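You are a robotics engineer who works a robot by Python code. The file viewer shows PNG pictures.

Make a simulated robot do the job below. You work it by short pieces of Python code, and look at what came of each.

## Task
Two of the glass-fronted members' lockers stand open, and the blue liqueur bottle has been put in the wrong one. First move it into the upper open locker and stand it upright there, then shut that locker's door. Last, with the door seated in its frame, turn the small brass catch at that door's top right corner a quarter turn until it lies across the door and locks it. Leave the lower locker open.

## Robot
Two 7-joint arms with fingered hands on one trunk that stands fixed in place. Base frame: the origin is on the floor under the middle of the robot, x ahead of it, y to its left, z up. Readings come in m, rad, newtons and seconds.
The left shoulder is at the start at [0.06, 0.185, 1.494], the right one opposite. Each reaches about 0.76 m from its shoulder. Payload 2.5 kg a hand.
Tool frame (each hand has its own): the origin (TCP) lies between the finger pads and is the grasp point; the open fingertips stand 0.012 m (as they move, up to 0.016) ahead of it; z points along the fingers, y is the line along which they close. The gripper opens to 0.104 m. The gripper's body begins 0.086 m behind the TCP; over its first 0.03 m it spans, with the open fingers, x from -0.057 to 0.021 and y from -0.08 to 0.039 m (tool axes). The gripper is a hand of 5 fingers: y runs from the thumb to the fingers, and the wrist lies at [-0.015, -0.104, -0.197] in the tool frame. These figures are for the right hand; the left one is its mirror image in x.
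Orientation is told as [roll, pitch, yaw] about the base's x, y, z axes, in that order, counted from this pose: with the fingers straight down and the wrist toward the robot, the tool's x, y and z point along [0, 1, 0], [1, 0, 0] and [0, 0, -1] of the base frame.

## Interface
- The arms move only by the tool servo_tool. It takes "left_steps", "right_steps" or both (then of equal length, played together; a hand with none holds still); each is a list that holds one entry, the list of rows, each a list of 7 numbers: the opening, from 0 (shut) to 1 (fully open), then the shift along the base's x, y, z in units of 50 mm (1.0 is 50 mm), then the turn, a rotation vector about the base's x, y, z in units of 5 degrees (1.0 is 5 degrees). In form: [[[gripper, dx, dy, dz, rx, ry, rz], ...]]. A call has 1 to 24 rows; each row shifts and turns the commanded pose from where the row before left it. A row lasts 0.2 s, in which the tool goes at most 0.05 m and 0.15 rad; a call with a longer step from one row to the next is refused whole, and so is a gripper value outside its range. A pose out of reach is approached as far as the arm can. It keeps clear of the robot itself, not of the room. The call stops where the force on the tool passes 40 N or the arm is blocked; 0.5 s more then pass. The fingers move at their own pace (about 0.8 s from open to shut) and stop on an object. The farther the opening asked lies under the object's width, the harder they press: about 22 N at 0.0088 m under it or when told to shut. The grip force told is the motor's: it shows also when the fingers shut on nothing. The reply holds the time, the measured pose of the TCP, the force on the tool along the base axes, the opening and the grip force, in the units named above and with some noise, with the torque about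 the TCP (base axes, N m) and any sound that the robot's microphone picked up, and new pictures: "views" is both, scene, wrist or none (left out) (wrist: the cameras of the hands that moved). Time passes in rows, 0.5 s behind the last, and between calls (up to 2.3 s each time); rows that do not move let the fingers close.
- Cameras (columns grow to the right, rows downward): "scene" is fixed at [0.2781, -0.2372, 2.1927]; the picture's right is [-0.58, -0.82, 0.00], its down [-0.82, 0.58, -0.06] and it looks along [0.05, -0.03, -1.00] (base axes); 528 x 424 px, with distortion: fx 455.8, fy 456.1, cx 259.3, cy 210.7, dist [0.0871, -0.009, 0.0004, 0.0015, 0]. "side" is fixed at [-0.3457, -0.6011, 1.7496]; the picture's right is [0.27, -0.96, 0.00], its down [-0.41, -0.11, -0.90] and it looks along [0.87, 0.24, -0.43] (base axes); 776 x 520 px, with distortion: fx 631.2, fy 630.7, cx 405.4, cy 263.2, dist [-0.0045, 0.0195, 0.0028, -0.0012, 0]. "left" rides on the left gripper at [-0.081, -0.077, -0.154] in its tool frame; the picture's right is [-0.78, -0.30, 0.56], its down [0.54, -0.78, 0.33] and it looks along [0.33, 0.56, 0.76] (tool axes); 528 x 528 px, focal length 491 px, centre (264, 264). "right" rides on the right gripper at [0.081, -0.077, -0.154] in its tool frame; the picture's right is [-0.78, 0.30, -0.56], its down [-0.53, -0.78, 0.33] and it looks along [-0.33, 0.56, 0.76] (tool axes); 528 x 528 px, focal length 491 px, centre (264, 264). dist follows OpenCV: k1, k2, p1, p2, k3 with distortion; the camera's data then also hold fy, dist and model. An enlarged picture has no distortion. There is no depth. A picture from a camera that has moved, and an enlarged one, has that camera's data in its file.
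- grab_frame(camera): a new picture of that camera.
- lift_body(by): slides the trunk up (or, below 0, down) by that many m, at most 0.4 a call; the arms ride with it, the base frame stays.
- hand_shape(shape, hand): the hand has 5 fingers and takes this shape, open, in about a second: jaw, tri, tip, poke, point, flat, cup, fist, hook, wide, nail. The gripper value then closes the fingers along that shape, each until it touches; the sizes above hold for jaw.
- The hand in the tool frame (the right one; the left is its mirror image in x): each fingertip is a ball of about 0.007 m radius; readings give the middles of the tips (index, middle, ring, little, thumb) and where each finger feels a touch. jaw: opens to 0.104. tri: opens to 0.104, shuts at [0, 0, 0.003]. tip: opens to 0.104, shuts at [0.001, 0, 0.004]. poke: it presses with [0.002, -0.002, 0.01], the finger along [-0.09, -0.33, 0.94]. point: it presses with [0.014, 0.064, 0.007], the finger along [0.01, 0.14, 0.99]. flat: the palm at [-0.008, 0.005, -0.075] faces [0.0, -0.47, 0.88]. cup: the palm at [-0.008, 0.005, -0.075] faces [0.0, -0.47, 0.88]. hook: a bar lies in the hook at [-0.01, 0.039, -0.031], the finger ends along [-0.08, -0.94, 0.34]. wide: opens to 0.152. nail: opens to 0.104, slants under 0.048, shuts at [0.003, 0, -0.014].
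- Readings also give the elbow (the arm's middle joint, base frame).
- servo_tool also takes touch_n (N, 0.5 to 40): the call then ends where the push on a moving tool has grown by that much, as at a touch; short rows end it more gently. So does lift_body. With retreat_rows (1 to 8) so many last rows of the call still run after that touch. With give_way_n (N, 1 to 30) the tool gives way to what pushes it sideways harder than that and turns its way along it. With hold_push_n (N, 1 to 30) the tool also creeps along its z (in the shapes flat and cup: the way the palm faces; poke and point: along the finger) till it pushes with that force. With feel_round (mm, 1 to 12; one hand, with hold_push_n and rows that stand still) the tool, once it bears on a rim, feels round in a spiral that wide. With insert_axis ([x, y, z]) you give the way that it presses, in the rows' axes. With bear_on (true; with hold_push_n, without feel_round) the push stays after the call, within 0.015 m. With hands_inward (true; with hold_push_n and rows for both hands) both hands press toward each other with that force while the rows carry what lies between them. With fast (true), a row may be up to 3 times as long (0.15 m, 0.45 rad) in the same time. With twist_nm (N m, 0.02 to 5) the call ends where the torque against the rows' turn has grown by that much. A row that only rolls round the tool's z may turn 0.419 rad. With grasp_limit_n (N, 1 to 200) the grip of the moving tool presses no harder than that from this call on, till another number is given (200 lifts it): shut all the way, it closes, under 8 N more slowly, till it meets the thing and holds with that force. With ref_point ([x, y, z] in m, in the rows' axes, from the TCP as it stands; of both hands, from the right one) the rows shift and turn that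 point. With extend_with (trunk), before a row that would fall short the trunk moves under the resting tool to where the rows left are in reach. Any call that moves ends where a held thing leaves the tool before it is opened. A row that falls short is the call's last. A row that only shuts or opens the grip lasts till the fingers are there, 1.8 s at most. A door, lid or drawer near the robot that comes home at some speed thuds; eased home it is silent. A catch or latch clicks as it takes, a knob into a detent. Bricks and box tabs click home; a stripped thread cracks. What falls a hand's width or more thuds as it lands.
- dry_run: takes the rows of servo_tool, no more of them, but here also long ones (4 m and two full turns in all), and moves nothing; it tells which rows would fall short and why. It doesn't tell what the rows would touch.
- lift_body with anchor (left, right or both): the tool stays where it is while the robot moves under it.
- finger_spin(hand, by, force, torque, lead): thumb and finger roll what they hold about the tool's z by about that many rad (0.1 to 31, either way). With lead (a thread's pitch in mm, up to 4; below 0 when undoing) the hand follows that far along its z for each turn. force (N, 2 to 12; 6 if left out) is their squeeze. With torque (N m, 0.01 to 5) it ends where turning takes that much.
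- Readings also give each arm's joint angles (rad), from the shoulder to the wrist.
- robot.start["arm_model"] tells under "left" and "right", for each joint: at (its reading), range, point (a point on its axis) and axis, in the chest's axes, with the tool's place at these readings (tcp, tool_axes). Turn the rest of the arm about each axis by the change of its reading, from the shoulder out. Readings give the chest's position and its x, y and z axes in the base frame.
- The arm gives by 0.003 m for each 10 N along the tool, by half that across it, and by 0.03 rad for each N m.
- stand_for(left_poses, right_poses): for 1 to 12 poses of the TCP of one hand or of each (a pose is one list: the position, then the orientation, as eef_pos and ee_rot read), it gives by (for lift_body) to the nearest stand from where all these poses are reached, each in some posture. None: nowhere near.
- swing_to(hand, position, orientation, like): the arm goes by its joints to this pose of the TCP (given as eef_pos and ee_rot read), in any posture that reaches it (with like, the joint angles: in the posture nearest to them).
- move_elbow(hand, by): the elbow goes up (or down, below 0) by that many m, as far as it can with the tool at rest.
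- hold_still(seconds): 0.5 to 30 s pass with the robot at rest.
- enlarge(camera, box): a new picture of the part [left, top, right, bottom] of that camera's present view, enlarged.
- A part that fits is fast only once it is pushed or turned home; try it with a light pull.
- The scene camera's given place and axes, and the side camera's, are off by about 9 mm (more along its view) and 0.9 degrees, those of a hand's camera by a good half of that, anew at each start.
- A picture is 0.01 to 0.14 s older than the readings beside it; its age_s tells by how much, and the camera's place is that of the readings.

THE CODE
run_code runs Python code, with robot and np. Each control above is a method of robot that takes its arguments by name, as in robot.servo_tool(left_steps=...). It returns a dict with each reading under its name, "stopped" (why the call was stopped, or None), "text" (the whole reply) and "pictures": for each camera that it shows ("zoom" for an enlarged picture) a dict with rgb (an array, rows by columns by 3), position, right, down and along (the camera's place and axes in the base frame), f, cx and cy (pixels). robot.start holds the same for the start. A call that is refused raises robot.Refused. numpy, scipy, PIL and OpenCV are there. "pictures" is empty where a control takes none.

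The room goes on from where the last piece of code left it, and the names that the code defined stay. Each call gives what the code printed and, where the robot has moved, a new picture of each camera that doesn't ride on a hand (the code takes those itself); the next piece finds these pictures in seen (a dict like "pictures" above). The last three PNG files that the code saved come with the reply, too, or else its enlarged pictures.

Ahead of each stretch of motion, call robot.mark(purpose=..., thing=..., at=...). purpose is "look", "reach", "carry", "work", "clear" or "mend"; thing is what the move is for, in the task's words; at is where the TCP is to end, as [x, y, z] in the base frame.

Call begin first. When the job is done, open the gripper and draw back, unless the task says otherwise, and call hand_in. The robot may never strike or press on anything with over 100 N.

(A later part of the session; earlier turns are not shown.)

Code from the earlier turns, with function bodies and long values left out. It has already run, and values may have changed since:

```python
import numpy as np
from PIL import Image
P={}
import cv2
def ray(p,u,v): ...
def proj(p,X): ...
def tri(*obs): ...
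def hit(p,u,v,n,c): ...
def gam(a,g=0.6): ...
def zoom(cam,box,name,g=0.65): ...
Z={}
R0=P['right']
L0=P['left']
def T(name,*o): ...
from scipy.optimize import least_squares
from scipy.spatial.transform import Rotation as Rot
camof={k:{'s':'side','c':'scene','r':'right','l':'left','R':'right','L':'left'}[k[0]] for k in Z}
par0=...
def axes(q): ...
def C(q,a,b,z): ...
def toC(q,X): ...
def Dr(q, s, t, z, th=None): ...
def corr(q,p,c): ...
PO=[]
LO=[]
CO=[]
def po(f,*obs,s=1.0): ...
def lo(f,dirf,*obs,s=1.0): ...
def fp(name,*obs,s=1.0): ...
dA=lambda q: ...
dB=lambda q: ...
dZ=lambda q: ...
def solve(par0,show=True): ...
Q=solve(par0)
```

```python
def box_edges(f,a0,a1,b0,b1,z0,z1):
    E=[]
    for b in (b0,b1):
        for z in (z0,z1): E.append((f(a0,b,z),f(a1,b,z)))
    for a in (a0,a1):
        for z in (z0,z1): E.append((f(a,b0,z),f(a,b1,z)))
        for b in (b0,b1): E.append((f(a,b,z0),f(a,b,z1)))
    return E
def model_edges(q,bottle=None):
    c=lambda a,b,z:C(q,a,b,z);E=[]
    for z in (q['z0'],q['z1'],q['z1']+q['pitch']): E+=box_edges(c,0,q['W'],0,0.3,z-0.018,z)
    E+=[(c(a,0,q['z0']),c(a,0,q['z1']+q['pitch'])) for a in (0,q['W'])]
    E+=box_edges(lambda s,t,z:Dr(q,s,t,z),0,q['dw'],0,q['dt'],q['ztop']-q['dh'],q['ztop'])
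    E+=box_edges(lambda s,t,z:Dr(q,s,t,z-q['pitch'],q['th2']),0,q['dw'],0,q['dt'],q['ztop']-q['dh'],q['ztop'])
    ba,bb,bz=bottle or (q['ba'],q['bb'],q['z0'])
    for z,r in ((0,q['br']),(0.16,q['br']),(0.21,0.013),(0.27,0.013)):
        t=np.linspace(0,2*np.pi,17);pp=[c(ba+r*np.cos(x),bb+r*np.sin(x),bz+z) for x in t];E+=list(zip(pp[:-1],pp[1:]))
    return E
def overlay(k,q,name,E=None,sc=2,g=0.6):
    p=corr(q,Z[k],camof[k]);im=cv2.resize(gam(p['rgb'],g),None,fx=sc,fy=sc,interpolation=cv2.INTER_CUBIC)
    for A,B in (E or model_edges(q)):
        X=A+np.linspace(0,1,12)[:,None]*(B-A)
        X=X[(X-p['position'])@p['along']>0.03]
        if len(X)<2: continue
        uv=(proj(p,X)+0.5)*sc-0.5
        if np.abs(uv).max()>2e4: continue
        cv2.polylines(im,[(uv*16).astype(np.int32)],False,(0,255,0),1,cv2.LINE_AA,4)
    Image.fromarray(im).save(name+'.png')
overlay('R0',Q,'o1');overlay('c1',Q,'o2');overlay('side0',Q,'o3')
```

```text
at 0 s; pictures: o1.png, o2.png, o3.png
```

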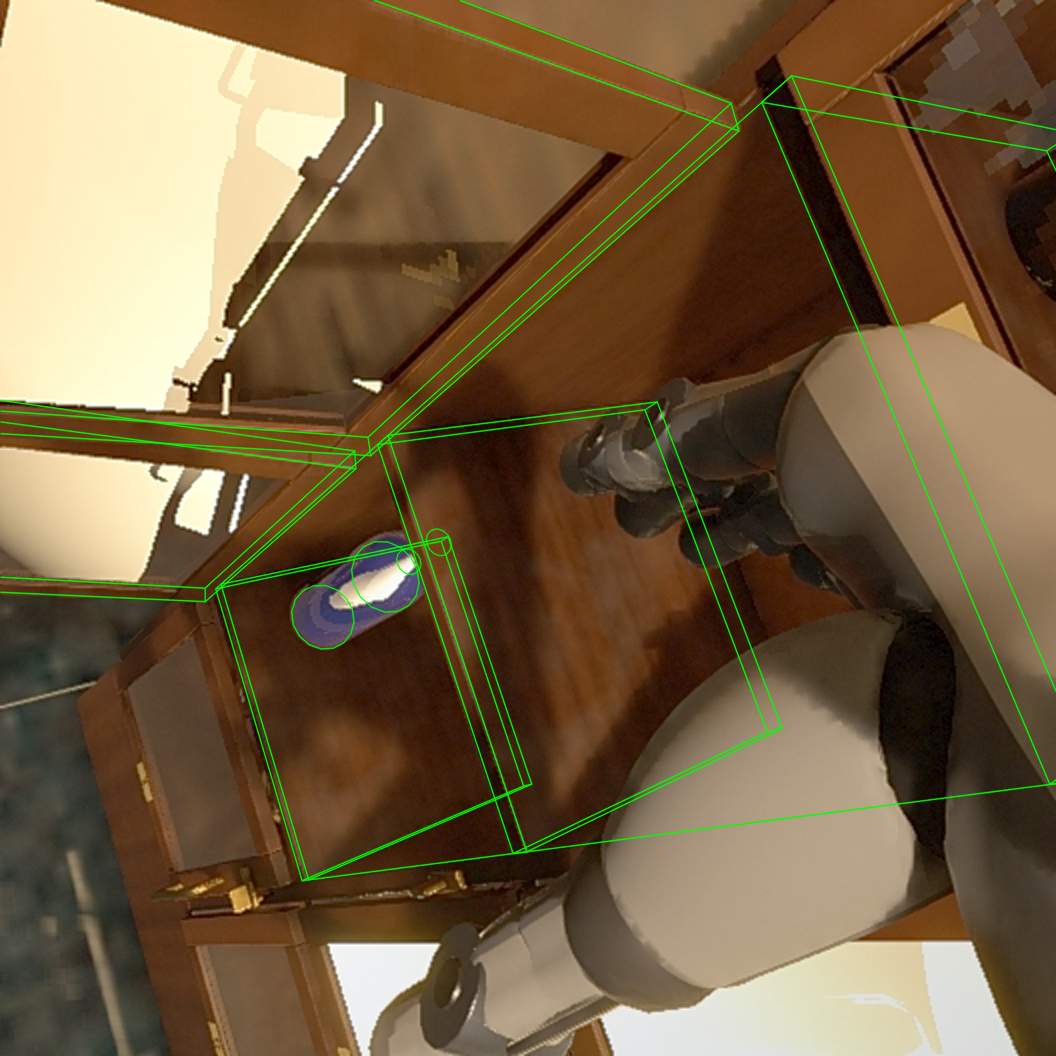

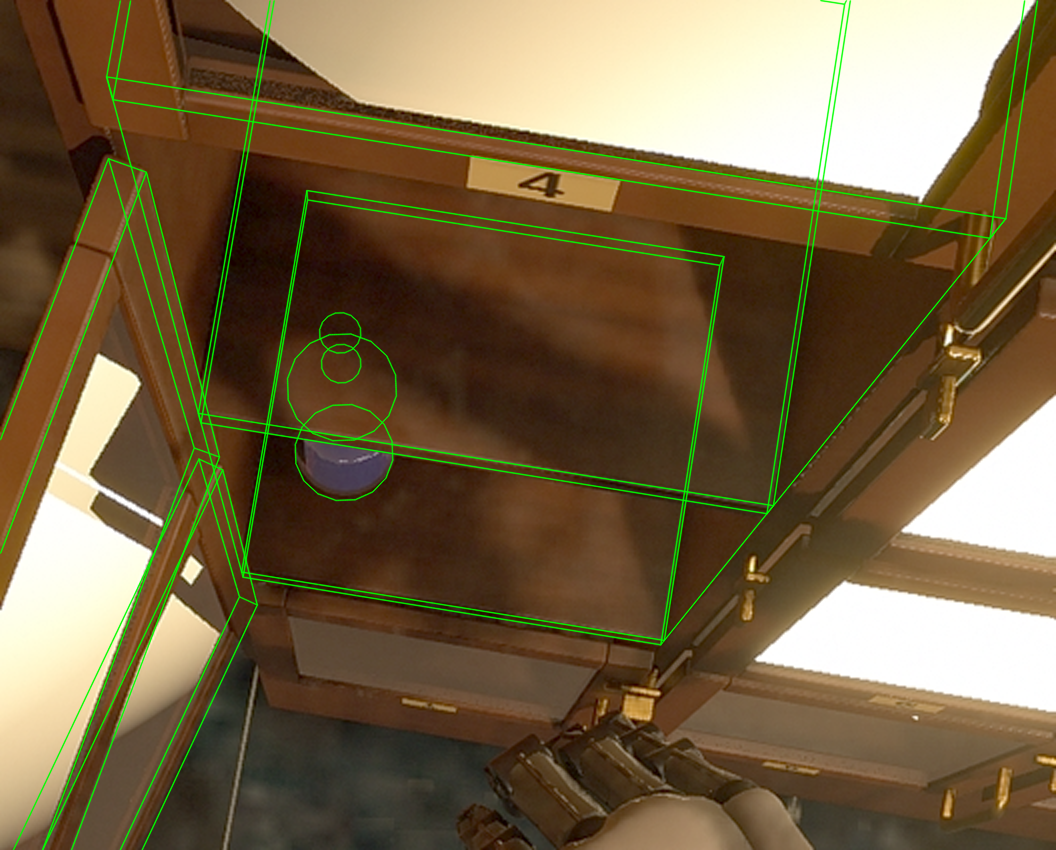

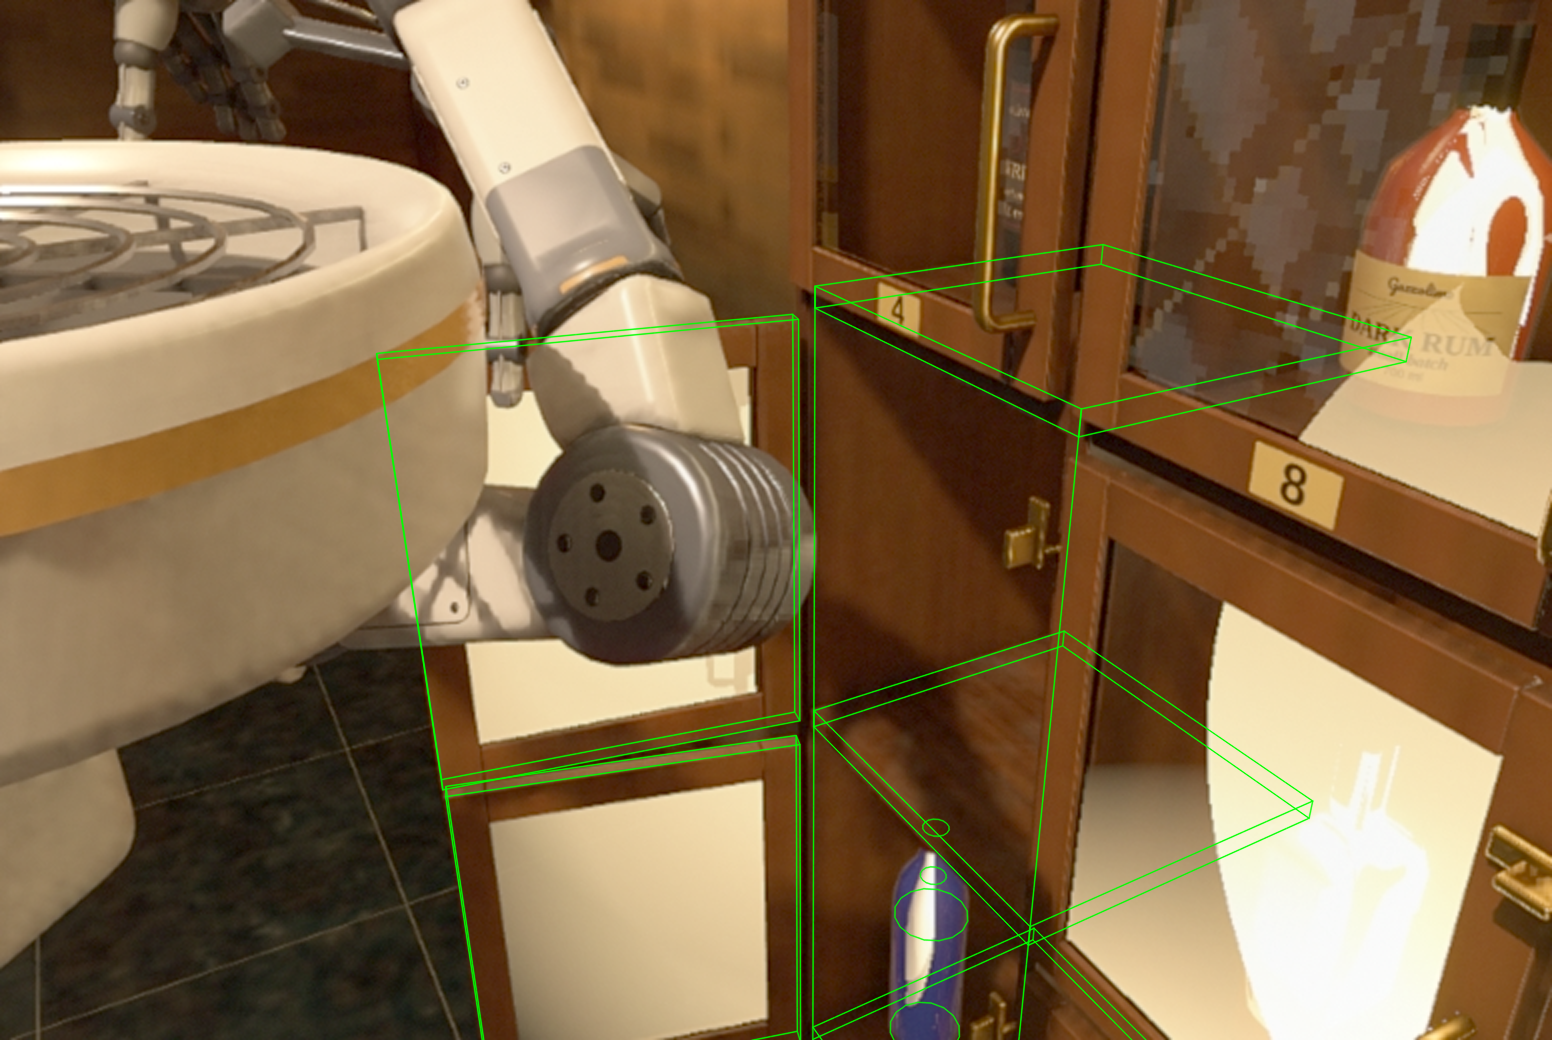

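```python
AM=robot.start['arm_model']
RD=np.array([[0,1,0],[1,0,0],[0,0,-1.]]).T
def rpy2R(e): return Rot.from_euler('xyz',e).as_matrix()@RD
def R2rpy(R): return Rot.from_matrix(R@RD.T).as_euler('xyz')
def rod(a,t):
    K=np.array([[0,-a[2],a[1]],[a[2],0,-a[0]],[-a[1],a[0],0]]);return np.eye(3)+np.sin(t)*K+(1-np.cos(t))*K@K
def fk(h,j,cz):
    m=AM[h];R=np.eye(3);t=np.zeros(3);PP=[];AA=[]
    for i in range(7):
        p=np.array(m['point'][i]);a=np.array(m['axis'][i]);a=a/np.linalg.norm(a)
        PP.append(R@p+t);AA.append(R@a)
        Ri=rod(a,j[i]-m['at'][i]);t=t+R@(p-Ri@p);R=R@Ri
    o=np.array([0.0008,0.0003,cz])
    return R@np.array(m['tcp'])+t+o,R@np.array(m['tool_axes']).T,np.array(PP)+o,np.array(AA)
def ik(h,X,R,cz,j0,w=0.02,margin=0.03):
    rg=np.array(AM[h]['range']);lo_,hi_=rg[:,0]+margin,rg[:,1]-margin
    j0=np.clip(j0,lo_+1e-4,hi_-1e-4)
    def f(j):
        p,Rr,_,_=fk(h,j,cz);return np.r_[(p-X)*10,Rot.from_matrix(Rr@R.T).as_rotvec()*2,w*(j-j0)]
    s=least_squares(f,j0,bounds=(lo_,hi_));e=f(s.x)
    return s.x,np.linalg.norm(e[:3])/10,np.linalg.norm(e[3:6])/2
def Rz(d): return Rot.from_euler('z',d,degrees=True).as_matrix()
def side_R(h,head,pitch=0,roll=0):
    # thumb-up side grasp with tool z at heading (deg); pitch>0 points down; roll about tool z
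    z=np.array([1,0,0.]);x=np.array([0,0,1.]) if h=='right' else np.array([0,0,-1.]);R=np.stack([x,np.cross(z,x),z],1)
    return Rz(head)@Rot.from_euler('y',pitch,degrees=True).as_matrix()@R@Rz(roll)
st=robot.start
for h in ('left','right'):
    print(fk(h,st[h+'_joint angles'],1.4946)[0],st[h+'_eef_pos'])
# left reach on closed door with point finger
tipL=np.array([-0.014,0.064,0.007])
rg=np.array(AM['left']['range'])
for s in (0.08,0.12,0.16,0.2):
  for cz in (1.42,):
    X=C(Q,s,-0.024,1.457)
    def f(j):
        p,R,_,_=fk('left',j,cz);return -( (p+R@tipL-X)@axes(Q)[1])
    from scipy.optimize import minimize
    def cons(j):
        p,R,_,_=fk('left',j,cz);d=p+R@tipL-X;return [d@axes(Q)[0],d[2]]
    best=None
    for t in range(4):
        j0=np.array([1.5,-0.3,-1.4,0.6,0,0,0])+np.random.randn(7)*0.5
        r=minimize(f,j0,bounds=[(a+0.03,b-0.03) for a,b in rg],constraints={'type':'eq','fun':cons},method='SLSQP')
        if r.success and (best is None or r.fun<best.fun): best=r
    print(s,cz,'spare reach',-best.fun,best.x)
```

```text
[ 0.3242 -0.0247  1.6385] [0.3241, -0.0247, 1.6382]
[ 0.2498 -0.292   1.5462] [0.2483, -0.2914, 1.5456]
0.08 1.42 spare reach 0.025102960867177674 [ 1.6463 -0.3714 -1.5711  0.7906 -0.8035 -0.1575  0.7005]
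0.12 1.42 spare reach 0.011005248637383122 [ 1.6527 -0.3714 -1.5711  0.8709  0.0712 -0.1941  1.2384]
0.16 1.42 spare reach -0.006878338668458784 [ 1.6608 -0.3714 -1.5712  0.9538 -1.0088 -0.1394  0.6042]
0.2 1.42 spare reach -0.028993004872538093 [ 1.6711 -0.3714 -1.5708  1.0399 -0.8464 -0.1539  0.6827]
at 0 s; pictures: none, as the robot has not moved
```

```python
from scipy.spatial.transform import Slerp, RotationSpline
from scipy.interpolate import CubicSpline, PchipInterpolator
WR={'right':np.array([-0.015,-0.104,-0.197]),'left':np.array([0.015,-0.104,-0.197])}
def path(keys,n,ref=np.zeros(3),ease=True,times=None):
    # keys: list of (X,R); ref: tool-frame point that is interpolated
    K=np.array([X+R@ref for X,R in keys]);RR=Rot.from_matrix([R for X,R in keys])
    if times is None:
        d=np.maximum(np.linalg.norm(np.diff(np.array([k[0] for k in keys]),axis=0),axis=1)/0.05,(RR[1:]*RR[:-1].inv()).magnitude()/0.15)
        times=np.r_[0,np.cumsum(d)]
    t=np.array(times,float)/times[-1]
    u=np.linspace(0,1,n+1)
    if ease:
        v=np.ones(n);m=min(3,n//3)
        for i in range(m): v[i]=v[-1-i]=(i+1)/(m+1)
        u=np.r_[0,np.cumsum(v)]/v.sum()
    u=np.clip(u,0,1)
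    Pp=PchipInterpolator(t,K)(u) if len(keys)>2 else K[0]+u[:,None]*(K[1]-K[0])
    Rs=(RotationSpline(t,RR)(u) if len(keys)>2 else Slerp(t,RR)(u)).as_matrix()
    return [(p-R@ref,R) for p,R in zip(Pp,Rs)]
def rows(pp,g):
    g=np.broadcast_to(g,(len(pp)-1,));o=[]
    for (A,RA),(B,RB),gg in zip(pp[:-1],pp[1:],g):
        o.append([float(gg)]+list((B-A)/0.05)+list(Rot.from_matrix(RB@RA.T).as_rotvec()/np.radians(5)))
    a=np.array(o);print('rows',len(o),'max step',np.linalg.norm(a[:,1:4],axis=1).max()*0.05,np.linalg.norm(a[:,4:],axis=1).max()*np.radians(5))
    return [[[float(x) for x in r] for r in o]]
def pose(s,h): return np.array(s[h+'_eef_pos']),rpy2R(s[h+'_ee_rot'])
def sim(h,pp,j,cz,every=3):
    J=[]
    for i,(X,R) in enumerate(pp):
        j,ep,er=ik(h,X,R,cz,np.array(j));J.append(j);_,_,PP,_=fk(h,j,cz)
        if i%every==0 or i==len(pp)-1 or ep>0.002: print(i,np.round(j,2),round(ep,3),round(er,3),'elb',np.round(PP[3],2),'wr',np.round(PP[5],2),'tcpC',np.round(toC(Q,X),3))
    return J
print('wall',toC(Q,hit(corr(Q,L0,'left'),633/2,388/2,[0,0,1],0)),toC(Q,hit(corr(Q,L0,'left'),270/2,357/2,[0,0,1],0)))
XR0,RR0=pose(st,'right');XL0,RL0=pose(st,'left')
XR1=C(Q,0.17,-0.09,1.285);RR1=side_R('right',-5)
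Rm=Slerp([0,1],Rot.from_matrix([RR0,RR1]))(0.5).as_matrix()
Wm=np.array([0.245,-0.31,1.52])
pR=path([(XR0,RR0),(Wm-Rm@WR['right'],Rm),(XR1,RR1)],20,ref=WR['right'])
rR=rows(pR,1.0);JR=sim('right',pR,st['right_joint angles'],1.4946,2)
print(robot.dry_run(right_steps=rR)['text'])
```

```text
wall [-1.233   0.3288  0.    ] [-2.6557  0.3046  0.    ]
rows 20 max step 0.03466650250583984 0.12617336007185398
0 [ 0.77  1.79  0.37  2.14 -1.1   1.85 -2.47] 0.0 0.0 elb [ 0.03 -0.45  1.56] wr [ 0.14 -0.31  1.74] tcpC [ 0.219 -0.287  1.546]
2 [ 0.78  1.71  0.33  2.19 -1.21  1.81 -2.38] 0.0 0.0 elb [ 0.04 -0.45  1.54] wr [ 0.16 -0.31  1.72] tcpC [ 0.199 -0.271  1.534]
4 [ 0.7   1.44  0.34  2.29 -1.54  1.81 -2.2 ] 0.0 0.0 elb [ 0.09 -0.45  1.48] wr [ 0.19 -0.31  1.68] tcpC [ 0.156 -0.233  1.51 ]
6 [ 0.5   1.2   0.4   2.35 -1.91  1.74 -2.09] 0.0 0.0 elb [ 0.12 -0.44  1.42] wr [ 0.22 -0.31  1.63] tcpC [ 0.118 -0.192  1.484]
8 [ 0.31  0.99  0.42  2.4  -2.25  1.61 -2.01] 0.0 0.0 elb [ 0.12 -0.42  1.37] wr [ 0.24 -0.31  1.57] tcpC [ 0.095 -0.155  1.461]
10 [ 0.14  0.78  0.45  2.42 -2.56  1.43 -1.94] 0.0 0.0 elb [ 0.1  -0.38  1.31] wr [ 0.24 -0.31  1.52] tcpC [ 0.09  -0.127  1.436]
12 [-0.01  0.53  0.46  2.43 -2.83  1.21 -1.87] 0.0 0.0 elb [ 0.08 -0.33  1.27] wr [ 0.24 -0.31  1.46] tcpC [ 0.099 -0.108  1.41 ]
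14 [ 0.36 -0.37  0.86  2.38 -2.83  1.1  -2.73] 0.0 0.003 elb [ 0.16 -0.1   1.26] wr [ 0.24 -0.3   1.41] tcpC [ 0.113 -0.094  1.379]
16 [ 0.09 -0.37  0.76  2.29 -2.82  0.67 -2.42] 0.0 0.0 elb [ 0.1  -0.1   1.24] wr [ 0.24 -0.29  1.35] tcpC [ 0.135 -0.087  1.342]
18 [-0.06 -0.37  0.72  2.16 -2.83  0.33 -2.18] 0.002 0.017 elb [ 0.06 -0.1   1.24] wr [ 0.24 -0.28  1.29] tcpC [ 0.158 -0.088  1.303]
19 [-0.09 -0.37  0.71  2.11 -2.83  0.24 -2.11] 0.002 0.025 elb [ 0.05 -0.1   1.24] wr [ 0.23 -0.28  1.27] tcpC [ 0.166 -0.089  1.291]
20 [-0.11 -0.37  0.71  2.09 -2.83  0.2  -2.08] 0.003 0.029 elb [ 0.05 -0.1   1.24] wr [ 0.23 -0.28  1.27] tcpC [ 0.17  -0.09   1.285]
right hand would fall short: row 13, 14, 15, 16, 17, 18, 19, 20 (row 13: joint 5 at its end (1 is at the shoulder); short by 0.011 m and 0.087 rad; another posture of the arm reaches the last pose; with extend_with the robot looks for a place from which the rows are in reach)
right fingertips at the last pose, as now bent (base frame): [[0.42, -0.455, 1.291], [0.421, -0.456, 1.274], [0.417, -0.456, 1.257], [0.398, -0.452, 1.242], [0.429, -0.338, 1.285]]
at 0 s; pictures: scene, side
```

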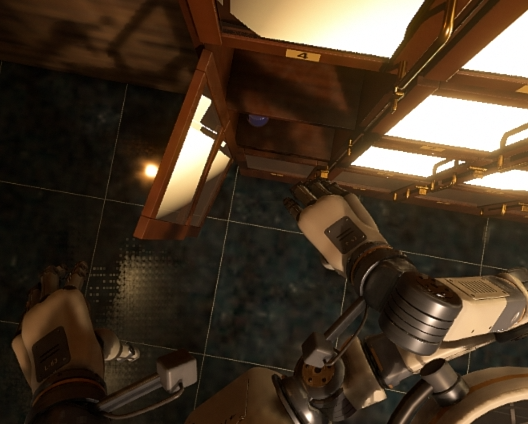

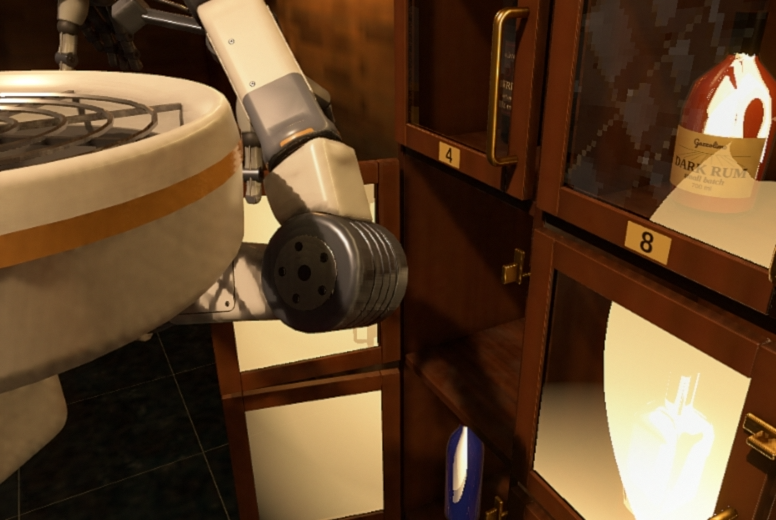

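```python
def sols(h,X,R,cz,elb,n=24):
    rg=np.array(AM[h]['range']);out=[];rs=np.random.RandomState(1)
    for t in range(n):
        j0=rs.uniform(rg[:,0]+0.1,rg[:,1]-0.1)
        def f(j):
            p,Rr,PP,_=fk(h,j,cz);return np.r_[(p-X)*10,Rot.from_matrix(Rr@R.T).as_rotvec()*2,0.05*(PP[3]-elb)]
        s=least_squares(f,j0,bounds=(rg[:,0]+0.02,rg[:,1]-0.02),max_nfev=80);e=f(s.x)
        if np.linalg.norm(e[:6])<0.01 and not any(np.abs(s.x-o[1]).max()<0.3 for o in out): out.append((np.linalg.norm(e[6:])/0.05,s.x))
    out.sort(key=lambda o:o[0])
    return out
keyR={'pre':(C(Q,0.17,-0.09,0.81),side_R('right',-5),1.02),
 'grasp':(C(Q,0.061,0.103,0.81),side_R('right',12),1.02),
 'catch0':(C(Q,0.328,-0.045,1.413),side_R('right',-45),1.42),
 'catch1':(C(Q,0.328,-0.045,1.413),side_R('right',-45,roll=-90),1.42)}
for k,(X,R,cz) in keyR.items():
    print(k)
    for d,j in sols('right',X,R,cz,np.array([0.05,-0.36,cz-0.2]),14)[:4]: print('  ',round(d,2),np.round(j,2),np.round(fk('right',j,cz)[2][3],2))
```

```text
pre
   0.06 [-0.42  0.89 -0.19  2.1  -0.94 -1.26 -2.97] [ 0.01 -0.39  0.85]
   0.08 [-0.37  1.01 -0.31  2.1   2.24  1.36  0.25] [ 0.03 -0.41  0.87]
   0.11 [-0.2   1.17 -0.56  2.1  -0.81 -1.51 -2.76] [ 0.05 -0.43  0.9 ]
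   0.11 [-0.43  0.37  0.15  2.1  -1.06 -0.8   2.98] [-0.03 -0.28  0.78]
grasp
   0.12 [ 0.43  0.68 -0.25  1.09 -1.13 -0.33 -2.85] [ 0.17 -0.35  0.83]
   0.12 [ 0.44  0.71 -0.3   1.09  2.02  0.35  0.33] [ 0.17 -0.36  0.84]
   0.14 [ 0.41  0.47  0.12  1.09 -1.04 -0.13  2.98] [ 0.17 -0.31  0.81]
   0.14 [ 0.57  0.87 -0.72  1.09 -1.   -0.53 -2.58] [ 0.17 -0.38  0.87]
catch0
   0.04 [ 0.03  0.74  0.38  2.28  2.46  1.71 -0.77] [ 0.08 -0.37  1.23]
   0.04 [ 0.03  0.74  0.38  2.28 -0.68 -1.71  2.38] [ 0.08 -0.37  1.23]
   0.29 [ 0.19  1.88 -0.46  2.28  0.26 -1.99 -2.71] [ 0.06 -0.44  1.5 ]
   0.3 [ 0.12  1.92 -0.42  2.28 -2.84  1.97  0.48] [ 0.07 -0.44  1.51]
catch1
   0.09 [-0.41  0.44  0.84  2.17 -1.38 -0.37  1.84] [-0.02 -0.31  1.2 ]
   0.09 [-0.41  0.44  0.84  2.17  1.76  0.37 -1.3 ] [-0.02 -0.31  1.2 ]
   0.11 [-0.19  0.26  0.92  2.17 -1.15 -0.09  1.46] [ 0.03 -0.27  1.17]
   0.12 [ 2.42  2.46 -2.34  2.17 -1.32 -0.73  2.  ] [-0.06 -0.37  1.26]
at 0 s; pictures: none, as the robot has not moved
```

```python
def wrap(x): return (x+np.pi)%(2*np.pi)-np.pi
def sp1(a,p,q):
    p=p-a*(a@p);q=q-a*(a@q);return np.arctan2(a@np.cross(p,q),p@q)
def three(a1,a2,a3,R):
    # rod(a1,t1)rod(a2,t2)rod(a3,t3)=R
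    q=R@a3;c=a1@a2;al=(c*(a2@a3)-a1@q)/(c*c-1);be=(c*(a1@q)-a2@a3)/(c*c-1);x=np.cross(a1,a2)
    g2=(1-al*al-be*be-2*al*be*c)/(x@x)
    if g2<0: return []
    o=[]
    for g in (np.sqrt(g2),-np.sqrt(g2)):
        z=al*a1+be*a2+g*x;t2=sp1(a2,a3,z);t1=sp1(a1,z,q)
        M=(rod(a1,t1)@rod(a2,t2)).T@R;o.append((t1,t2,sp1(a3,a2,M@a2)))
    return o
def aik(h,X,R,cz,sw):
    # sw: swivel, 0 = elbow down, + = outward
    m=AM[h];A=np.array(m['axis']);A/=np.linalg.norm(A,axis=1)[:,None];Pt=np.array(m['point']);at=np.array(m['at']);rg=np.array(m['range'])
    S=Pt[1];W0=Pt[5];T0=np.array(m['tool_axes']).T;Rt=R@T0.T
    W=X-np.array([0.0008,0.0003,cz])+Rt@(W0-np.array(m['tcp']))
    d=np.linalg.norm(W-S);u=W0-Pt[3];v=S-Pt[3];a=A[3];up=u-a*(a@u);vp=v-a*(a@v);dp2=d*d-(a@(u-v))**2
    c=(up@up+vp@vp-dp2)/(2*np.linalg.norm(up)*np.linalg.norm(vp))
    if abs(c)>1: return []
    t0=sp1(a,u,v);c4=[wrap(at[3]+t0+s*np.arccos(c)) for s in (1,-1)];j4=max(c4)
    R4=rod(a,j4-at[3]);W1=Pt[3]+R4@u-S;E1=Pt[3]-S
    e1=W1/np.linalg.norm(W1);e2=E1-e1*(e1@E1);e2/=np.linalg.norm(e2)
    f1=(W-S)/d;dn=np.array([0,0,-1.]);dn=dn-f1*(f1@dn);dn/=np.linalg.norm(dn)
    f2=rod(f1,-sw if h=='right' else sw)@dn
    Rs=np.stack([f1,f2,np.cross(f1,f2)],1)@np.stack([e1,e2,np.cross(e1,e2)],1).T
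    o=[]
    for s3 in three(A[0],A[1],A[2],Rs):
        for w3 in three(A[4],A[5],A[6],(Rs@R4).T@Rt):
            j=wrap(at+np.r_[s3,j4-at[3],w3]);mg=np.minimum(j-rg[:,0],rg[:,1]-j).min()
            o.append((mg,j))
    return o
X,R,cz=keyR['grasp']
for sw in (0.3,0.8,1.3):
    for mg,j in aik('right',X,R,cz,sw):
        if mg>0: print(sw,np.round(j,2),np.round(fk('right',j,cz)[0]-X,4),np.round(fk('right',j,cz)[2][3],2))
def turnR(R,deg): return rod(axes(Q)[1],np.radians(deg))@R
Xc=C(Q,0.328,-0.045,1.413)
for roll in (0,180):
  for pit in (-35,0,35):
    for cz in (1.25,1.42,1.54):
        Rc=side_R('right',-45,pit,roll);res=[]
        for br in (1,-1):
          best=None
          for sw in np.arange(0,2.4,0.2):
            js=[]
            for d in (0,-30,-60,-92):
                c=[o for o in aik('right',Xc,turnR(Rc,d),cz,sw) if np.sign(o[1][5])==br and o[1][1]<2.57 and abs(o[1][1])<2.6]
                if not c: break
                js.append(max(c,key=lambda o:o[0]))
            if len(js)<4: continue
            J=np.array([o[1] for o in js]);mg=min(o[0] for o in js)
            if np.abs(np.diff(J,axis=0)).max()>1.5: continue
            if mg>0 and J[0,4]+J[0,6]<0.3 and(best is None or mg>best[0]): best=(mg,sw,J)
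          if best: print(roll,pit,cz,'mg %.2f sw %.1f'%best[:2],np.round(best[2][0],1),np.round(best[2][-1],1))
```

```text
0.3 [ 0.42  0.41  0.22  1.09 -0.73 -0.08  2.56] [-0. -0.  0.] [ 0.18 -0.3   0.8 ]
0.3 [ 0.42  0.41  0.22  1.09  2.41  0.08 -0.58] [-0.     -0.0001 -0.0001] [ 0.18 -0.3   0.8 ]
0.8 [ 0.42  0.66 -0.21  1.09 -1.14 -0.31 -2.88] [ 0.  0. -0.] [ 0.17 -0.35  0.83]
0.8 [ 0.42  0.66 -0.21  1.09  2.01  0.31  0.26] [-0.     -0.0001  0.    ] [ 0.17 -0.35  0.83]
1.3 [ 0.58  0.88 -0.75  1.09 -0.99 -0.54 -2.57] [ 0.  0. -0.] [ 0.17 -0.38  0.88]
1.3 [ 0.58  0.88 -0.75  1.09  2.15  0.54  0.57] [ 0.     -0.0001  0.    ] [ 0.17 -0.38  0.88]
0 -35 1.25 mg 0.01 sw 2.2 [ 0.   2.2 -0.3  2.1  0.1 -2.  -2.4] [ 0.7  2.4 -1.2  1.8 -1.4 -1.1 -2.7]
0 -35 1.54 mg 0.17 sw 1.2 [-0.1  0.9 -0.2  1.6 -1.2 -1.8 -2.6] [-0.7  0.7  0.7  1.5 -2.7 -0.9 -2.6]
180 -35 1.25 mg 0.37 sw 1.0 [ 2.2  2.2 -1.6  2.  -0.6  0.2  0.1] [ 1.   1.9 -0.1  1.5 -1.3  1.5 -0. ]
180 -35 1.42 mg 0.37 sw 0.6 [-0.4  0.5  1.1  1.9 -0.8  0.6 -0.2] [-0.4  1.   1.4  1.9 -1.8  1.6 -0.1]
180 -35 1.54 mg 0.50 sw 0.6 [-0.4  0.3  1.   1.6 -0.5  0.9 -0.7] [-0.4  0.7  1.2  2.  -2.   1.4 -0.3]
180 0 1.25 mg 0.14 sw 1.0 [ 1.7  2.1 -0.9  1.9 -1.4  0.7  1.6] [ 0.3  1.8  0.7  1.8 -2.   1.9  0.7]
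180 0 1.25 mg 0.14 sw 1.0 [ 1.7  2.1 -0.9  1.9  1.8 -0.7 -1.6] [ 0.3  1.8  0.7  1.8  1.2 -1.9 -2.4]
180 0 1.42 mg 0.20 sw 1.4 [ 1.8  2.4 -1.6  2.1 -1.   0.2  0.9] [ 1.5  2.  -1.1  2.2 -2.1  1.4  1. ]
180 0 1.42 mg 0.20 sw 1.4 [ 1.8  2.4 -1.6  2.1  2.2 -0.2 -2.2] [ 1.5  2.  -1.1  2.2  1.  -1.4 -2.1]
180 0 1.54 mg 0.22 sw 1.0 [-0.8  0.5  1.1  2.  -1.2  0.4  0.6] [-0.6  0.9  0.9  2.3 -2.6  1.4  0.8]
180 0 1.54 mg 0.22 sw 0.6 [-0.4  0.4  1.1  2.   1.6 -0.8 -2.4] [-0.2  0.7  0.8  2.3  0.4 -1.6 -2.7]
180 35 1.54 mg 0.01 sw 0.4 [-0.2  0.7  1.2  1.9  1.3 -1.5 -1.6] [ 0.3  0.5  0.3  2.1 -0.4 -1.9 -2.4]
at 0 s; pictures: none, as the robot has not moved
```

```python
for pit in (0,15,25):
  for nm,X,hd in (('pre',C(Q,0.17,-0.09,0.81),-5),('grasp',C(Q,0.061,0.103,0.81),12),('out',C(Q,0.13,-0.10,0.825),0),('place',C(Q,0.16,0.12,0.815),-8)):
    for cz in (1.03,1.095):
      s=''
      for sw in (0.6,0.9,1.2,1.5):
        c=[o for o in aik('right',X,side_R('right',hd,pit),cz,sw) if o[1][5]<0 and -0.4<o[1][1]<1.8]
        if c: j=max(c,key=lambda o:o[0])[1];s+=f' | j4 {j[3]:.1f} {j[4]:.1f} {j[5]:.1f} {j[6]:.2f}'
      print(pit,nm,cz,s)
```

```text
0 pre 1.03  | j4 2.1 -1.1 -0.8 3.02 | j4 2.1 -1.1 -1.0 -3.11 | j4 2.1 -1.0 -1.2 -2.96 | j4 2.1 -0.9 -1.4 -2.80
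0 pre 1.095  | j4 1.8 -1.4 -0.7 -2.93 | j4 1.8 -1.3 -1.0 -2.86 | j4 1.8 -1.1 -1.2 -2.76 | j4 1.8 -1.0 -1.4 -2.64
0 grasp 1.03  | j4 1.1 -1.3 -0.2 -2.87 | j4 1.1 -1.2 -0.4 -2.71 | j4 1.1 -1.1 -0.5 -2.56 | j4 1.1 -1.0 -0.6 -2.41
0 grasp 1.095  | j4 0.7 -2.3 -0.3 -1.88 | j4 0.7 -1.9 -0.4 -2.01 | j4 0.7 -1.6 -0.5 -2.05 | j4 0.7 -1.3 -0.6 -2.03
0 out 1.03  | j4 2.1 -1.0 -0.8 2.94 | j4 2.1 -1.0 -1.0 3.12 | j4 2.1 -0.9 -1.3 -3.00 | j4 2.1 -0.8 -1.5 -2.83
0 out 1.095  | j4 1.9 -1.3 -0.8 -3.02 | j4 1.9 -1.2 -1.0 -2.92 | j4 1.9 -1.1 -1.2 -2.81 | j4 1.9 -1.0 -1.4 -2.68
0 place 1.03  | j4 1.2 -1.1 -0.5 -3.13 | j4 1.2 -1.0 -0.7 -2.97 | j4 1.2 -0.8 -0.8 -2.81 | j4 1.2 -0.7 -0.9 -2.65
0 place 1.095  | j4 0.9 -1.6 -0.5 -2.59 | j4 0.9 -1.3 -0.6 -2.56 | j4 0.9 -1.1 -0.8 -2.50 | j4 0.9 -0.9 -0.9 -2.40
15 pre 1.03  | j4 2.2 -0.6 -1.0 2.47 | j4 2.2 -0.7 -1.1 2.72 | j4 2.2 -0.6 -1.3 2.96 | j4 2.2 -0.5 -1.4 -3.09
15 pre 1.095  | j4 2.0 -0.9 -0.8 2.72 | j4 2.0 -0.9 -1.0 2.93 | j4 2.0 -0.8 -1.2 3.13 | j4 2.0 -0.7 -1.4 -2.96
15 grasp 1.03  | j4 1.2 -0.1 -0.4 2.11 | j4 1.2 -0.3 -0.5 2.52 | j4 1.2 -0.3 -0.5 2.88 | j4 1.2 -0.4 -0.6 -3.08
15 grasp 1.095  | j4 1.0 -0.6 -0.2 2.54 | j4 1.0 -0.7 -0.3 2.97 | j4 1.0 -0.8 -0.4 -3.02 | j4 1.0 -0.7 -0.5 -2.78
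15 out 1.03  | j4 2.3 -0.6 -1.0 2.43 | j4 2.3 -0.6 -1.2 2.69 | j4 2.3 -0.6 -1.3 2.93 | j4 2.3 -0.5 -1.5 -3.11
15 out 1.095  | j4 2.1 -0.8 -0.9 2.67 | j4 2.1 -0.8 -1.1 2.88 | j4 2.1 -0.7 -1.2 3.09 | j4 2.1 -0.6 -1.4 -2.99
15 place 1.03  | j4 1.3 -0.5 -0.7 2.44 | j4 1.3 -0.4 -0.8 2.70 | j4 1.3 -0.4 -0.8 2.94 | j4 1.3 -0.3 -0.9 -3.11
15 place 1.095  | j4 1.1 -0.8 -0.5 2.74 | j4 1.1 -0.7 -0.6 2.96 | j4 1.1 -0.6 -0.7 -3.12 | j4 1.1 -0.5 -0.8 -2.93
25 pre 1.03  | j4 2.3 -0.4 -1.2 2.22 | j4 2.3 -0.4 -1.3 2.49 | j4 2.3 -0.4 -1.4 2.75 | j4 2.3 -0.3 -1.5 3.02
25 pre 1.095  | j4 2.1 -0.6 -1.0 2.40 | j4 2.1 -0.6 -1.1 2.65 | j4 2.1 -0.5 -1.3 2.89 | j4 2.1 -0.5 -1.4 3.13
25 grasp 1.03  | j4 1.3 0.0 -0.6 1.86 | j4 1.3 0.0 -0.6 2.16 | j4 1.3 0.0 -0.6 2.47 | j4 1.3 0.0 -0.6 2.78
25 grasp 1.095  | j4 1.1 -0.1 -0.4 1.99 | j4 1.1 -0.2 -0.5 2.35 | j4 1.1 -0.2 -0.5 2.69 | j4 1.1 -0.2 -0.5 3.00
25 out 1.03  | j4 2.3 -0.4 -1.2 2.19 | j4 2.3 -0.4 -1.3 2.46 | j4 2.3 -0.3 -1.4 2.73 | j4 2.3 -0.2 -1.5 3.00
25 out 1.095  | j4 2.1 -0.6 -1.0 2.37 | j4 2.1 -0.6 -1.2 2.62 | j4 2.1 -0.5 -1.3 2.86 | j4 2.1 -0.4 -1.4 3.11
25 place 1.03  | j4 1.4 -0.3 -0.9 2.17 | j4 1.4 -0.2 -0.9 2.41 | j4 1.4 -0.1 -0.9 2.65 | j4 1.4 -0.0 -0.9 2.88
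25 place 1.095  | j4 1.2 -0.4 -0.7 2.34 | j4 1.2 -0.4 -0.8 2.58 | j4 1.2 -0.3 -0.8 2.81 | j4 1.2 -0.2 -0.8 3.03
at 0 s; pictures: none, as the robot has not moved
```

```python
def hand_spheres(h,g=1.0):
    o=0.008+0.052*g
    S=[([0.006,o,0.003],0.009),([-0.011,o,0.004],0.009),([-0.028,o,0],0.009),([-0.043,o,-0.019],0.009),([0,-o,0.002],0.009),
       ([0,-(o+0.05)/2,-0.035],0.012),([0,-0.045,-0.075],0.018),([-0.005,-0.035,-0.11],0.028)]
    for x in (0.008,-0.012,-0.03,-0.046): S+=[([x,(o+0.062)/2,-0.03],0.011),([x,0.035,-0.065],0.014)]
    S+=[([0,0.0,-0.10],0.027),([-0.033,0.0,-0.10],0.027),([-0.015,-0.045,-0.13],0.04),([-0.015,-0.075,-0.16],0.042),([-0.015,-0.104,-0.197],0.058),([0.085,-0.085,-0.165],0.03),([0.04,-0.08,-0.165],0.015)]
    Pn=np.array([s[0] for s in S]);r=np.array([s[1] for s in S])
    if h=='left': Pn=Pn*[-1,1,1]
    return Pn,r
def sdbox(Pn,lo_,hi_):
    d=np.maximum(np.array(lo_)-Pn,Pn-np.array(hi_));return np.linalg.norm(np.maximum(d,0),axis=1)+np.minimum(d.max(1),0)
def env(q,Pw,th=None):
    c=toC(q,Pw);D={}
    D['Lwall']=sdbox(c,[-0.02,0,0],[0,0.33,2]);D['Rcols']=sdbox(c,[q['W'],0,0],[1.2,0.33,2]);D['Rdoors']=sdbox(c,[q['d7a'],-q['td'],0],[1.2,0,2])
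    D['back']=sdbox(c,[-3,0.29,0],[3,0.5,3])
    D['shelf1']=sdbox(c,[0,0,q['z1']-0.02],[q['W'],0.33,q['z1']]);D['below']=sdbox(c,[0,-q['td'],0],[q['W'],0.33,q['z0']])
    D['above']=sdbox(c,[0,-q['td'],q['z1']+q['pitch']-0.02],[q['W'],0.33,2])
    D['handle4']=sdbox(c,[0.28,-0.075,1.52],[0.31,0,1.74])
    for i,nm in ((0,'catchU'),(1,'catchL')): D[nm]=sdbox(c,[q['ca']-0.007,q['cb'],q['cz']-i*q['pitch']-0.013],[q['ca']+0.007,0,q['cz']-i*q['pitch']+0.03])
    for i,t,nm in ((0,q['th'] if th is None else th,'doorU'),(1,q['th2'],'doorL')):
        ha,hb=hinge(q);da=c[:,0]-ha;db=c[:,1]-hb
        d=np.stack([da*np.cos(t)-db*np.sin(t),-da*np.sin(t)-db*np.cos(t),c[:,2]+i*q['pitch']],1)
        D[nm]=sdbox(d,[0,-q['dt'],q['ztop']-q['dh']],[q['dw'],0,q['ztop']])
        D[nm+'h']=sdbox(d,[q['dw']-0.03,0,q['ztop']-q['dh']+0.02],[q['dw']-0.005,0.052,q['ztop']-0.08])
    return D
def hinge(q): return q['ha']-q['dt']*np.sin(q['th']),q['hb']-q['dt']*np.cos(q['th'])
def clear(q,h,X,R,PP=None,g=1.0,th=None,k=2,extra=None):
    Pn,r=hand_spheres(h,g)
    if extra is not None: Pn=np.vstack([Pn,extra[0]]);r=np.r_[r,extra[1]]
    Pw=X+Pn@R.T
    if PP is not None:
        for A,B,rr in ((PP[1],PP[3],0.06),(PP[3],PP[5],0.055)):
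            Pw=np.vstack([Pw,A+np.linspace(0,1,7)[:,None]*(B-A)]);r=np.r_[r,[rr]*7]
    D=env(q,Pw,th);o=sorted((round(float((v-r).min()),3),n,int((v-r).argmin())) for n,v in D.items())
    return o[:k]
print('hinge',hinge(Q))
cz=1.4946
XR1=C(Q,0.19,-0.085,1.215);RR1=side_R('right',0)
for sw in (1.2,1.5):
    j1=max([o for o in aik('right',XR1,RR1,cz,sw) if o[1][5]<0 and o[1][1]<1.8],key=lambda o:o[0])[1];print(sw,j1)
    j0=np.array(st['right_joint angles'])
    for t in np.linspace(0,1,11):
        X,R,PP,_=fk('right',j0+t*(j1-j0),cz);print(round(t,1),np.round(X,3),np.round(PP[5],2),np.round(R[:,2],2),clear(Q,'right',X,R,PP))
```

```text
hinge (np.float64(0.0018721961687042429), np.float64(-0.02143896922792385))
1.2 [-0.5001  0.688  -0.0759  1.8314 -1.2531 -0.9258 -2.7186]
0.0 [ 0.25  -0.292  1.546] [ 0.15 -0.31  1.74] [ 0. -0. -1.] [(0.142, 'handle4', 14), (0.174, 'above', 14)]
0.1 [ 0.306 -0.252  1.538] [ 0.2  -0.33  1.72] [ 0.05  0.24 -0.97] [(0.13, 'doorU', 0), (0.156, 'handle4', 17)]
0.2 [ 0.356 -0.219  1.534] [ 0.24 -0.35  1.68] [ 0.09  0.49 -0.87] [(0.083, 'doorU', 1), (0.122, 'handle4', 20)]
0.3 [ 0.401 -0.199  1.53 ] [ 0.28 -0.36  1.63] [ 0.14  0.7  -0.71] [(0.052, 'doorU', 2), (0.089, 'handle4', 20)]
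0.4 [ 0.443 -0.197  1.522] [ 0.31 -0.37  1.57] [ 0.22  0.84 -0.5 ] [(0.036, 'doorU', 3), (0.068, 'handle4', 20)]
0.5 [ 0.481 -0.212  1.503] [ 0.32 -0.37  1.51] [ 0.34  0.9  -0.28] [(0.009, 'doorU', 14), (0.06, 'handle4', 20)]
0.6 [ 0.51  -0.242  1.469] [ 0.33 -0.37  1.44] [ 0.5   0.86 -0.09] [(-0.015, 'doorU', 3), (0.03, 'above', 12)]
0.7 [ 0.523 -0.284  1.419] [ 0.32 -0.36  1.37] [0.67 0.74 0.04] [(-0.01, 'doorU', 1), (0.026, 'above', 8)]
0.8 [ 0.513 -0.331  1.355] [ 0.3  -0.35  1.31] [0.84 0.54 0.1 ] [(0.038, 'doorU', 4), (0.06, 'Lwall', 1)]
0.9 [ 0.476 -0.377  1.283] [ 0.26 -0.33  1.25] [0.96 0.28 0.08] [(0.078, 'doorU', 4), (0.133, 'Rcols', 9)]
1.0 [ 0.411 -0.414  1.215] [ 0.21 -0.31  1.2 ] [1. 0. 0.] [(0.082, 'Rcols', 8), (0.087, 'Rdoors', 8)]
1.5 [-0.4356  0.9171 -0.3116  1.8314 -1.1279 -1.1504 -2.6147]
0.0 [ 0.25  -0.292  1.546] [ 0.15 -0.31  1.74] [ 0. -0. -1.] [(0.142, 'handle4', 14), (0.174, 'above', 14)]
0.1 [ 0.307 -0.25   1.538] [ 0.2  -0.33  1.72] [ 0.05  0.25 -0.97] [(0.128, 'doorU', 0), (0.157, 'handle4', 17)]
0.2 [ 0.358 -0.216  1.534] [ 0.24 -0.34  1.68] [ 0.08  0.5  -0.86] [(0.08, 'doorU', 1), (0.122, 'handle4', 20)]
0.3 [ 0.405 -0.196  1.53 ] [ 0.28 -0.35  1.63] [ 0.13  0.71 -0.69] [(0.047, 'doorU', 2), (0.091, 'handle4', 20)]
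0.4 [ 0.449 -0.194  1.521] [ 0.31 -0.36  1.57] [ 0.22  0.85 -0.48] [(0.031, 'doorU', 3), (0.072, 'handle4', 20)]
0.5 [ 0.489 -0.21   1.5  ] [ 0.33 -0.37  1.51] [ 0.34  0.9  -0.27] [(0.0, 'doorU', 14), (0.059, 'above', 14)]
0.6 [ 0.518 -0.242  1.464] [ 0.33 -0.36  1.44] [ 0.51  0.86 -0.09] [(-0.014, 'doorU', 14), (0.029, 'above', 10)]
0.7 [ 0.529 -0.285  1.411] [ 0.32 -0.36  1.37] [0.69 0.72 0.03] [(-0.014, 'doorU', 1), (0.023, 'Lwall', 2)]
0.8 [ 0.517 -0.332  1.347] [ 0.3  -0.35  1.31] [0.85 0.52 0.08] [(0.034, 'doorU', 4), (0.058, 'Lwall', 1)]
0.9 [ 0.478 -0.377  1.278] [ 0.26 -0.33  1.25] [0.96 0.27 0.07] [(0.076, 'doorU', 4), (0.133, 'Lwall', 1)]
1.0 [ 0.411 -0.414  1.215] [ 0.21 -0.31  1.2 ] [1. 0. 0.] [(0.082, 'Rcols', 8), (0.087, 'Rdoors', 8)]
at 0 s; pictures: none, as the robot has not moved
```

```python
j0=np.array(st['right_joint angles']);rgR=np.array(AM['right']['range'])
def jpath(j0,jm,j1,n):
    v=np.ones(n);m=3
    for i in range(m): v[i]=v[-1-i]=(i+1)/(m+1)
    t=(np.r_[0,np.cumsum(v)]/v.sum())[:,None]
    return j0+t*(j1-j0)+4*t*(1-t)*jm[:7]+10*t*(1-t)*(1-2*t)*jm[7:]
def cost(jm,j1,n=14):
    J=jpath(j0,jm,j1,n);r=[];prev=None
    for j in J:
        X,R,PP,_=fk('right',j,1.4946)
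        c=clear(Q,'right',X,R,PP,k=1)[0]
        Pn,rr=hand_spheres('right');Pw=X+Pn@R.T
        cm=min((v-rr).min() for v in env(Q,Pw).values())
        r+=[30*max(0,0.075-cm),30*max(0,0.19-(Pw[:,0]-rr*0).min()-0.05)]
        r+=list(10*np.maximum(0,0.15-np.minimum(j-rgR[:,0],rgR[:,1]-j)))
        if prev is not None: r+=list((X-prev[0])*3)+list(Rot.from_matrix(R@prev[1].T).as_rotvec())+list(0.3*(j-prev[2]))
        prev=(X,R,j)
    return np.array(r)
XR1=C(Q,0.19,-0.085,1.215);RR1=side_R('right',0)
j1=max([o for o in aik('right',XR1,RR1,1.4946,1.2) if o[1][5]<0 and o[1][1]<1.8],key=lambda o:o[0])[1]
s=least_squares(cost,np.zeros(14),args=(j1,),max_nfev=25)
J=jpath(j0,s.x,j1,22);pR=[fk('right',j,1.4946)[:2] for j in J]
for j,(X,R) in list(zip(J,pR))[::2]: print(np.round(j,2),np.round(X,2),np.round(R[:,2],2),clear(Q,'right',X,R,k=1))
rR=rows(pR,1.0)
print(robot.dry_run(right_steps=rR)['text'])
```

```text
[ 0.76  1.8   0.37  2.14 -1.1   1.84 -2.48] [ 0.25 -0.29  1.55] [ 0. -0. -1.] [(0.142, 'handle4', 14)]
[ 0.91  1.71  0.26  2.24 -1.14  1.81 -2.45] [ 0.26 -0.28  1.53] [ 0.07  0.01 -1.  ] [(0.156, 'handle4', 14)]
[ 1.14  1.55  0.04  2.37 -1.2   1.67 -2.41] [ 0.28 -0.23  1.52] [ 0.19  0.09 -0.98] [(0.132, 'doorU', 0)]
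[ 1.21  1.44 -0.15  2.38 -1.21  1.41 -2.41] [ 0.3  -0.16  1.53] [ 0.2   0.31 -0.93] [(0.092, 'doorU', 1)]
[ 1.12  1.39 -0.27  2.29 -1.18  1.07 -2.44] [ 0.33 -0.12  1.55] [ 0.12  0.61 -0.79] [(0.083, 'doorU', 2)]
[ 0.91  1.37 -0.33  2.13 -1.13  0.69 -2.5 ] [ 0.4  -0.12  1.57] [ 0.12  0.86 -0.5 ] [(0.093, 'doorU', 4)]
[ 0.62  1.35 -0.35  1.95 -1.07  0.3  -2.57] [ 0.5  -0.19  1.55] [ 0.34  0.92 -0.21] [(0.045, 'doorU', 4)]
[ 0.3   1.3  -0.32  1.79 -1.03 -0.09 -2.64] [ 0.56 -0.3   1.46] [ 0.66  0.75 -0.08] [(-0.023, 'above', 8)]
[-0.02  1.21 -0.27  1.67 -1.03 -0.44 -2.7 ] [ 0.55 -0.4   1.34] [ 0.88  0.46 -0.1 ] [(0.042, 'doorU', 4)]
[-0.29  1.04 -0.19  1.66 -1.08 -0.72 -2.73] [ 0.49 -0.45  1.25] [ 0.97  0.2  -0.14] [(0.068, 'Rcols', 17)]
[-0.46  0.81 -0.11  1.75 -1.19 -0.88 -2.73] [ 0.43 -0.43  1.21] [ 1.    0.05 -0.08] [(0.062, 'Rcols', 14)]
[-0.5   0.69 -0.08  1.83 -1.25 -0.93 -2.72] [ 0.41 -0.41  1.21] [1. 0. 0.] [(0.082, 'Rcols', 8)]
rows 22 max step 0.08075721654033985 0.22072896399150585
right hand would fall short: row 12, 13, 14, 15, 16, 17, 18, 19, 20, 21, 22 (row 12: joint 1, 7 at its end (1 is at the shoulder); short by 0.024 m and 0.07 rad; another posture of the arm reaches the last pose; with extend_with the robot looks for a place from which the rows are in reach)
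right fingertips at the last pose, as now bent (base frame): [[0.413, -0.472, 1.221], [0.414, -0.473, 1.204], [0.41, -0.473, 1.187], [0.391, -0.471, 1.172], [0.412, -0.355, 1.215]]
at 0 s; pictures: scene, side
```

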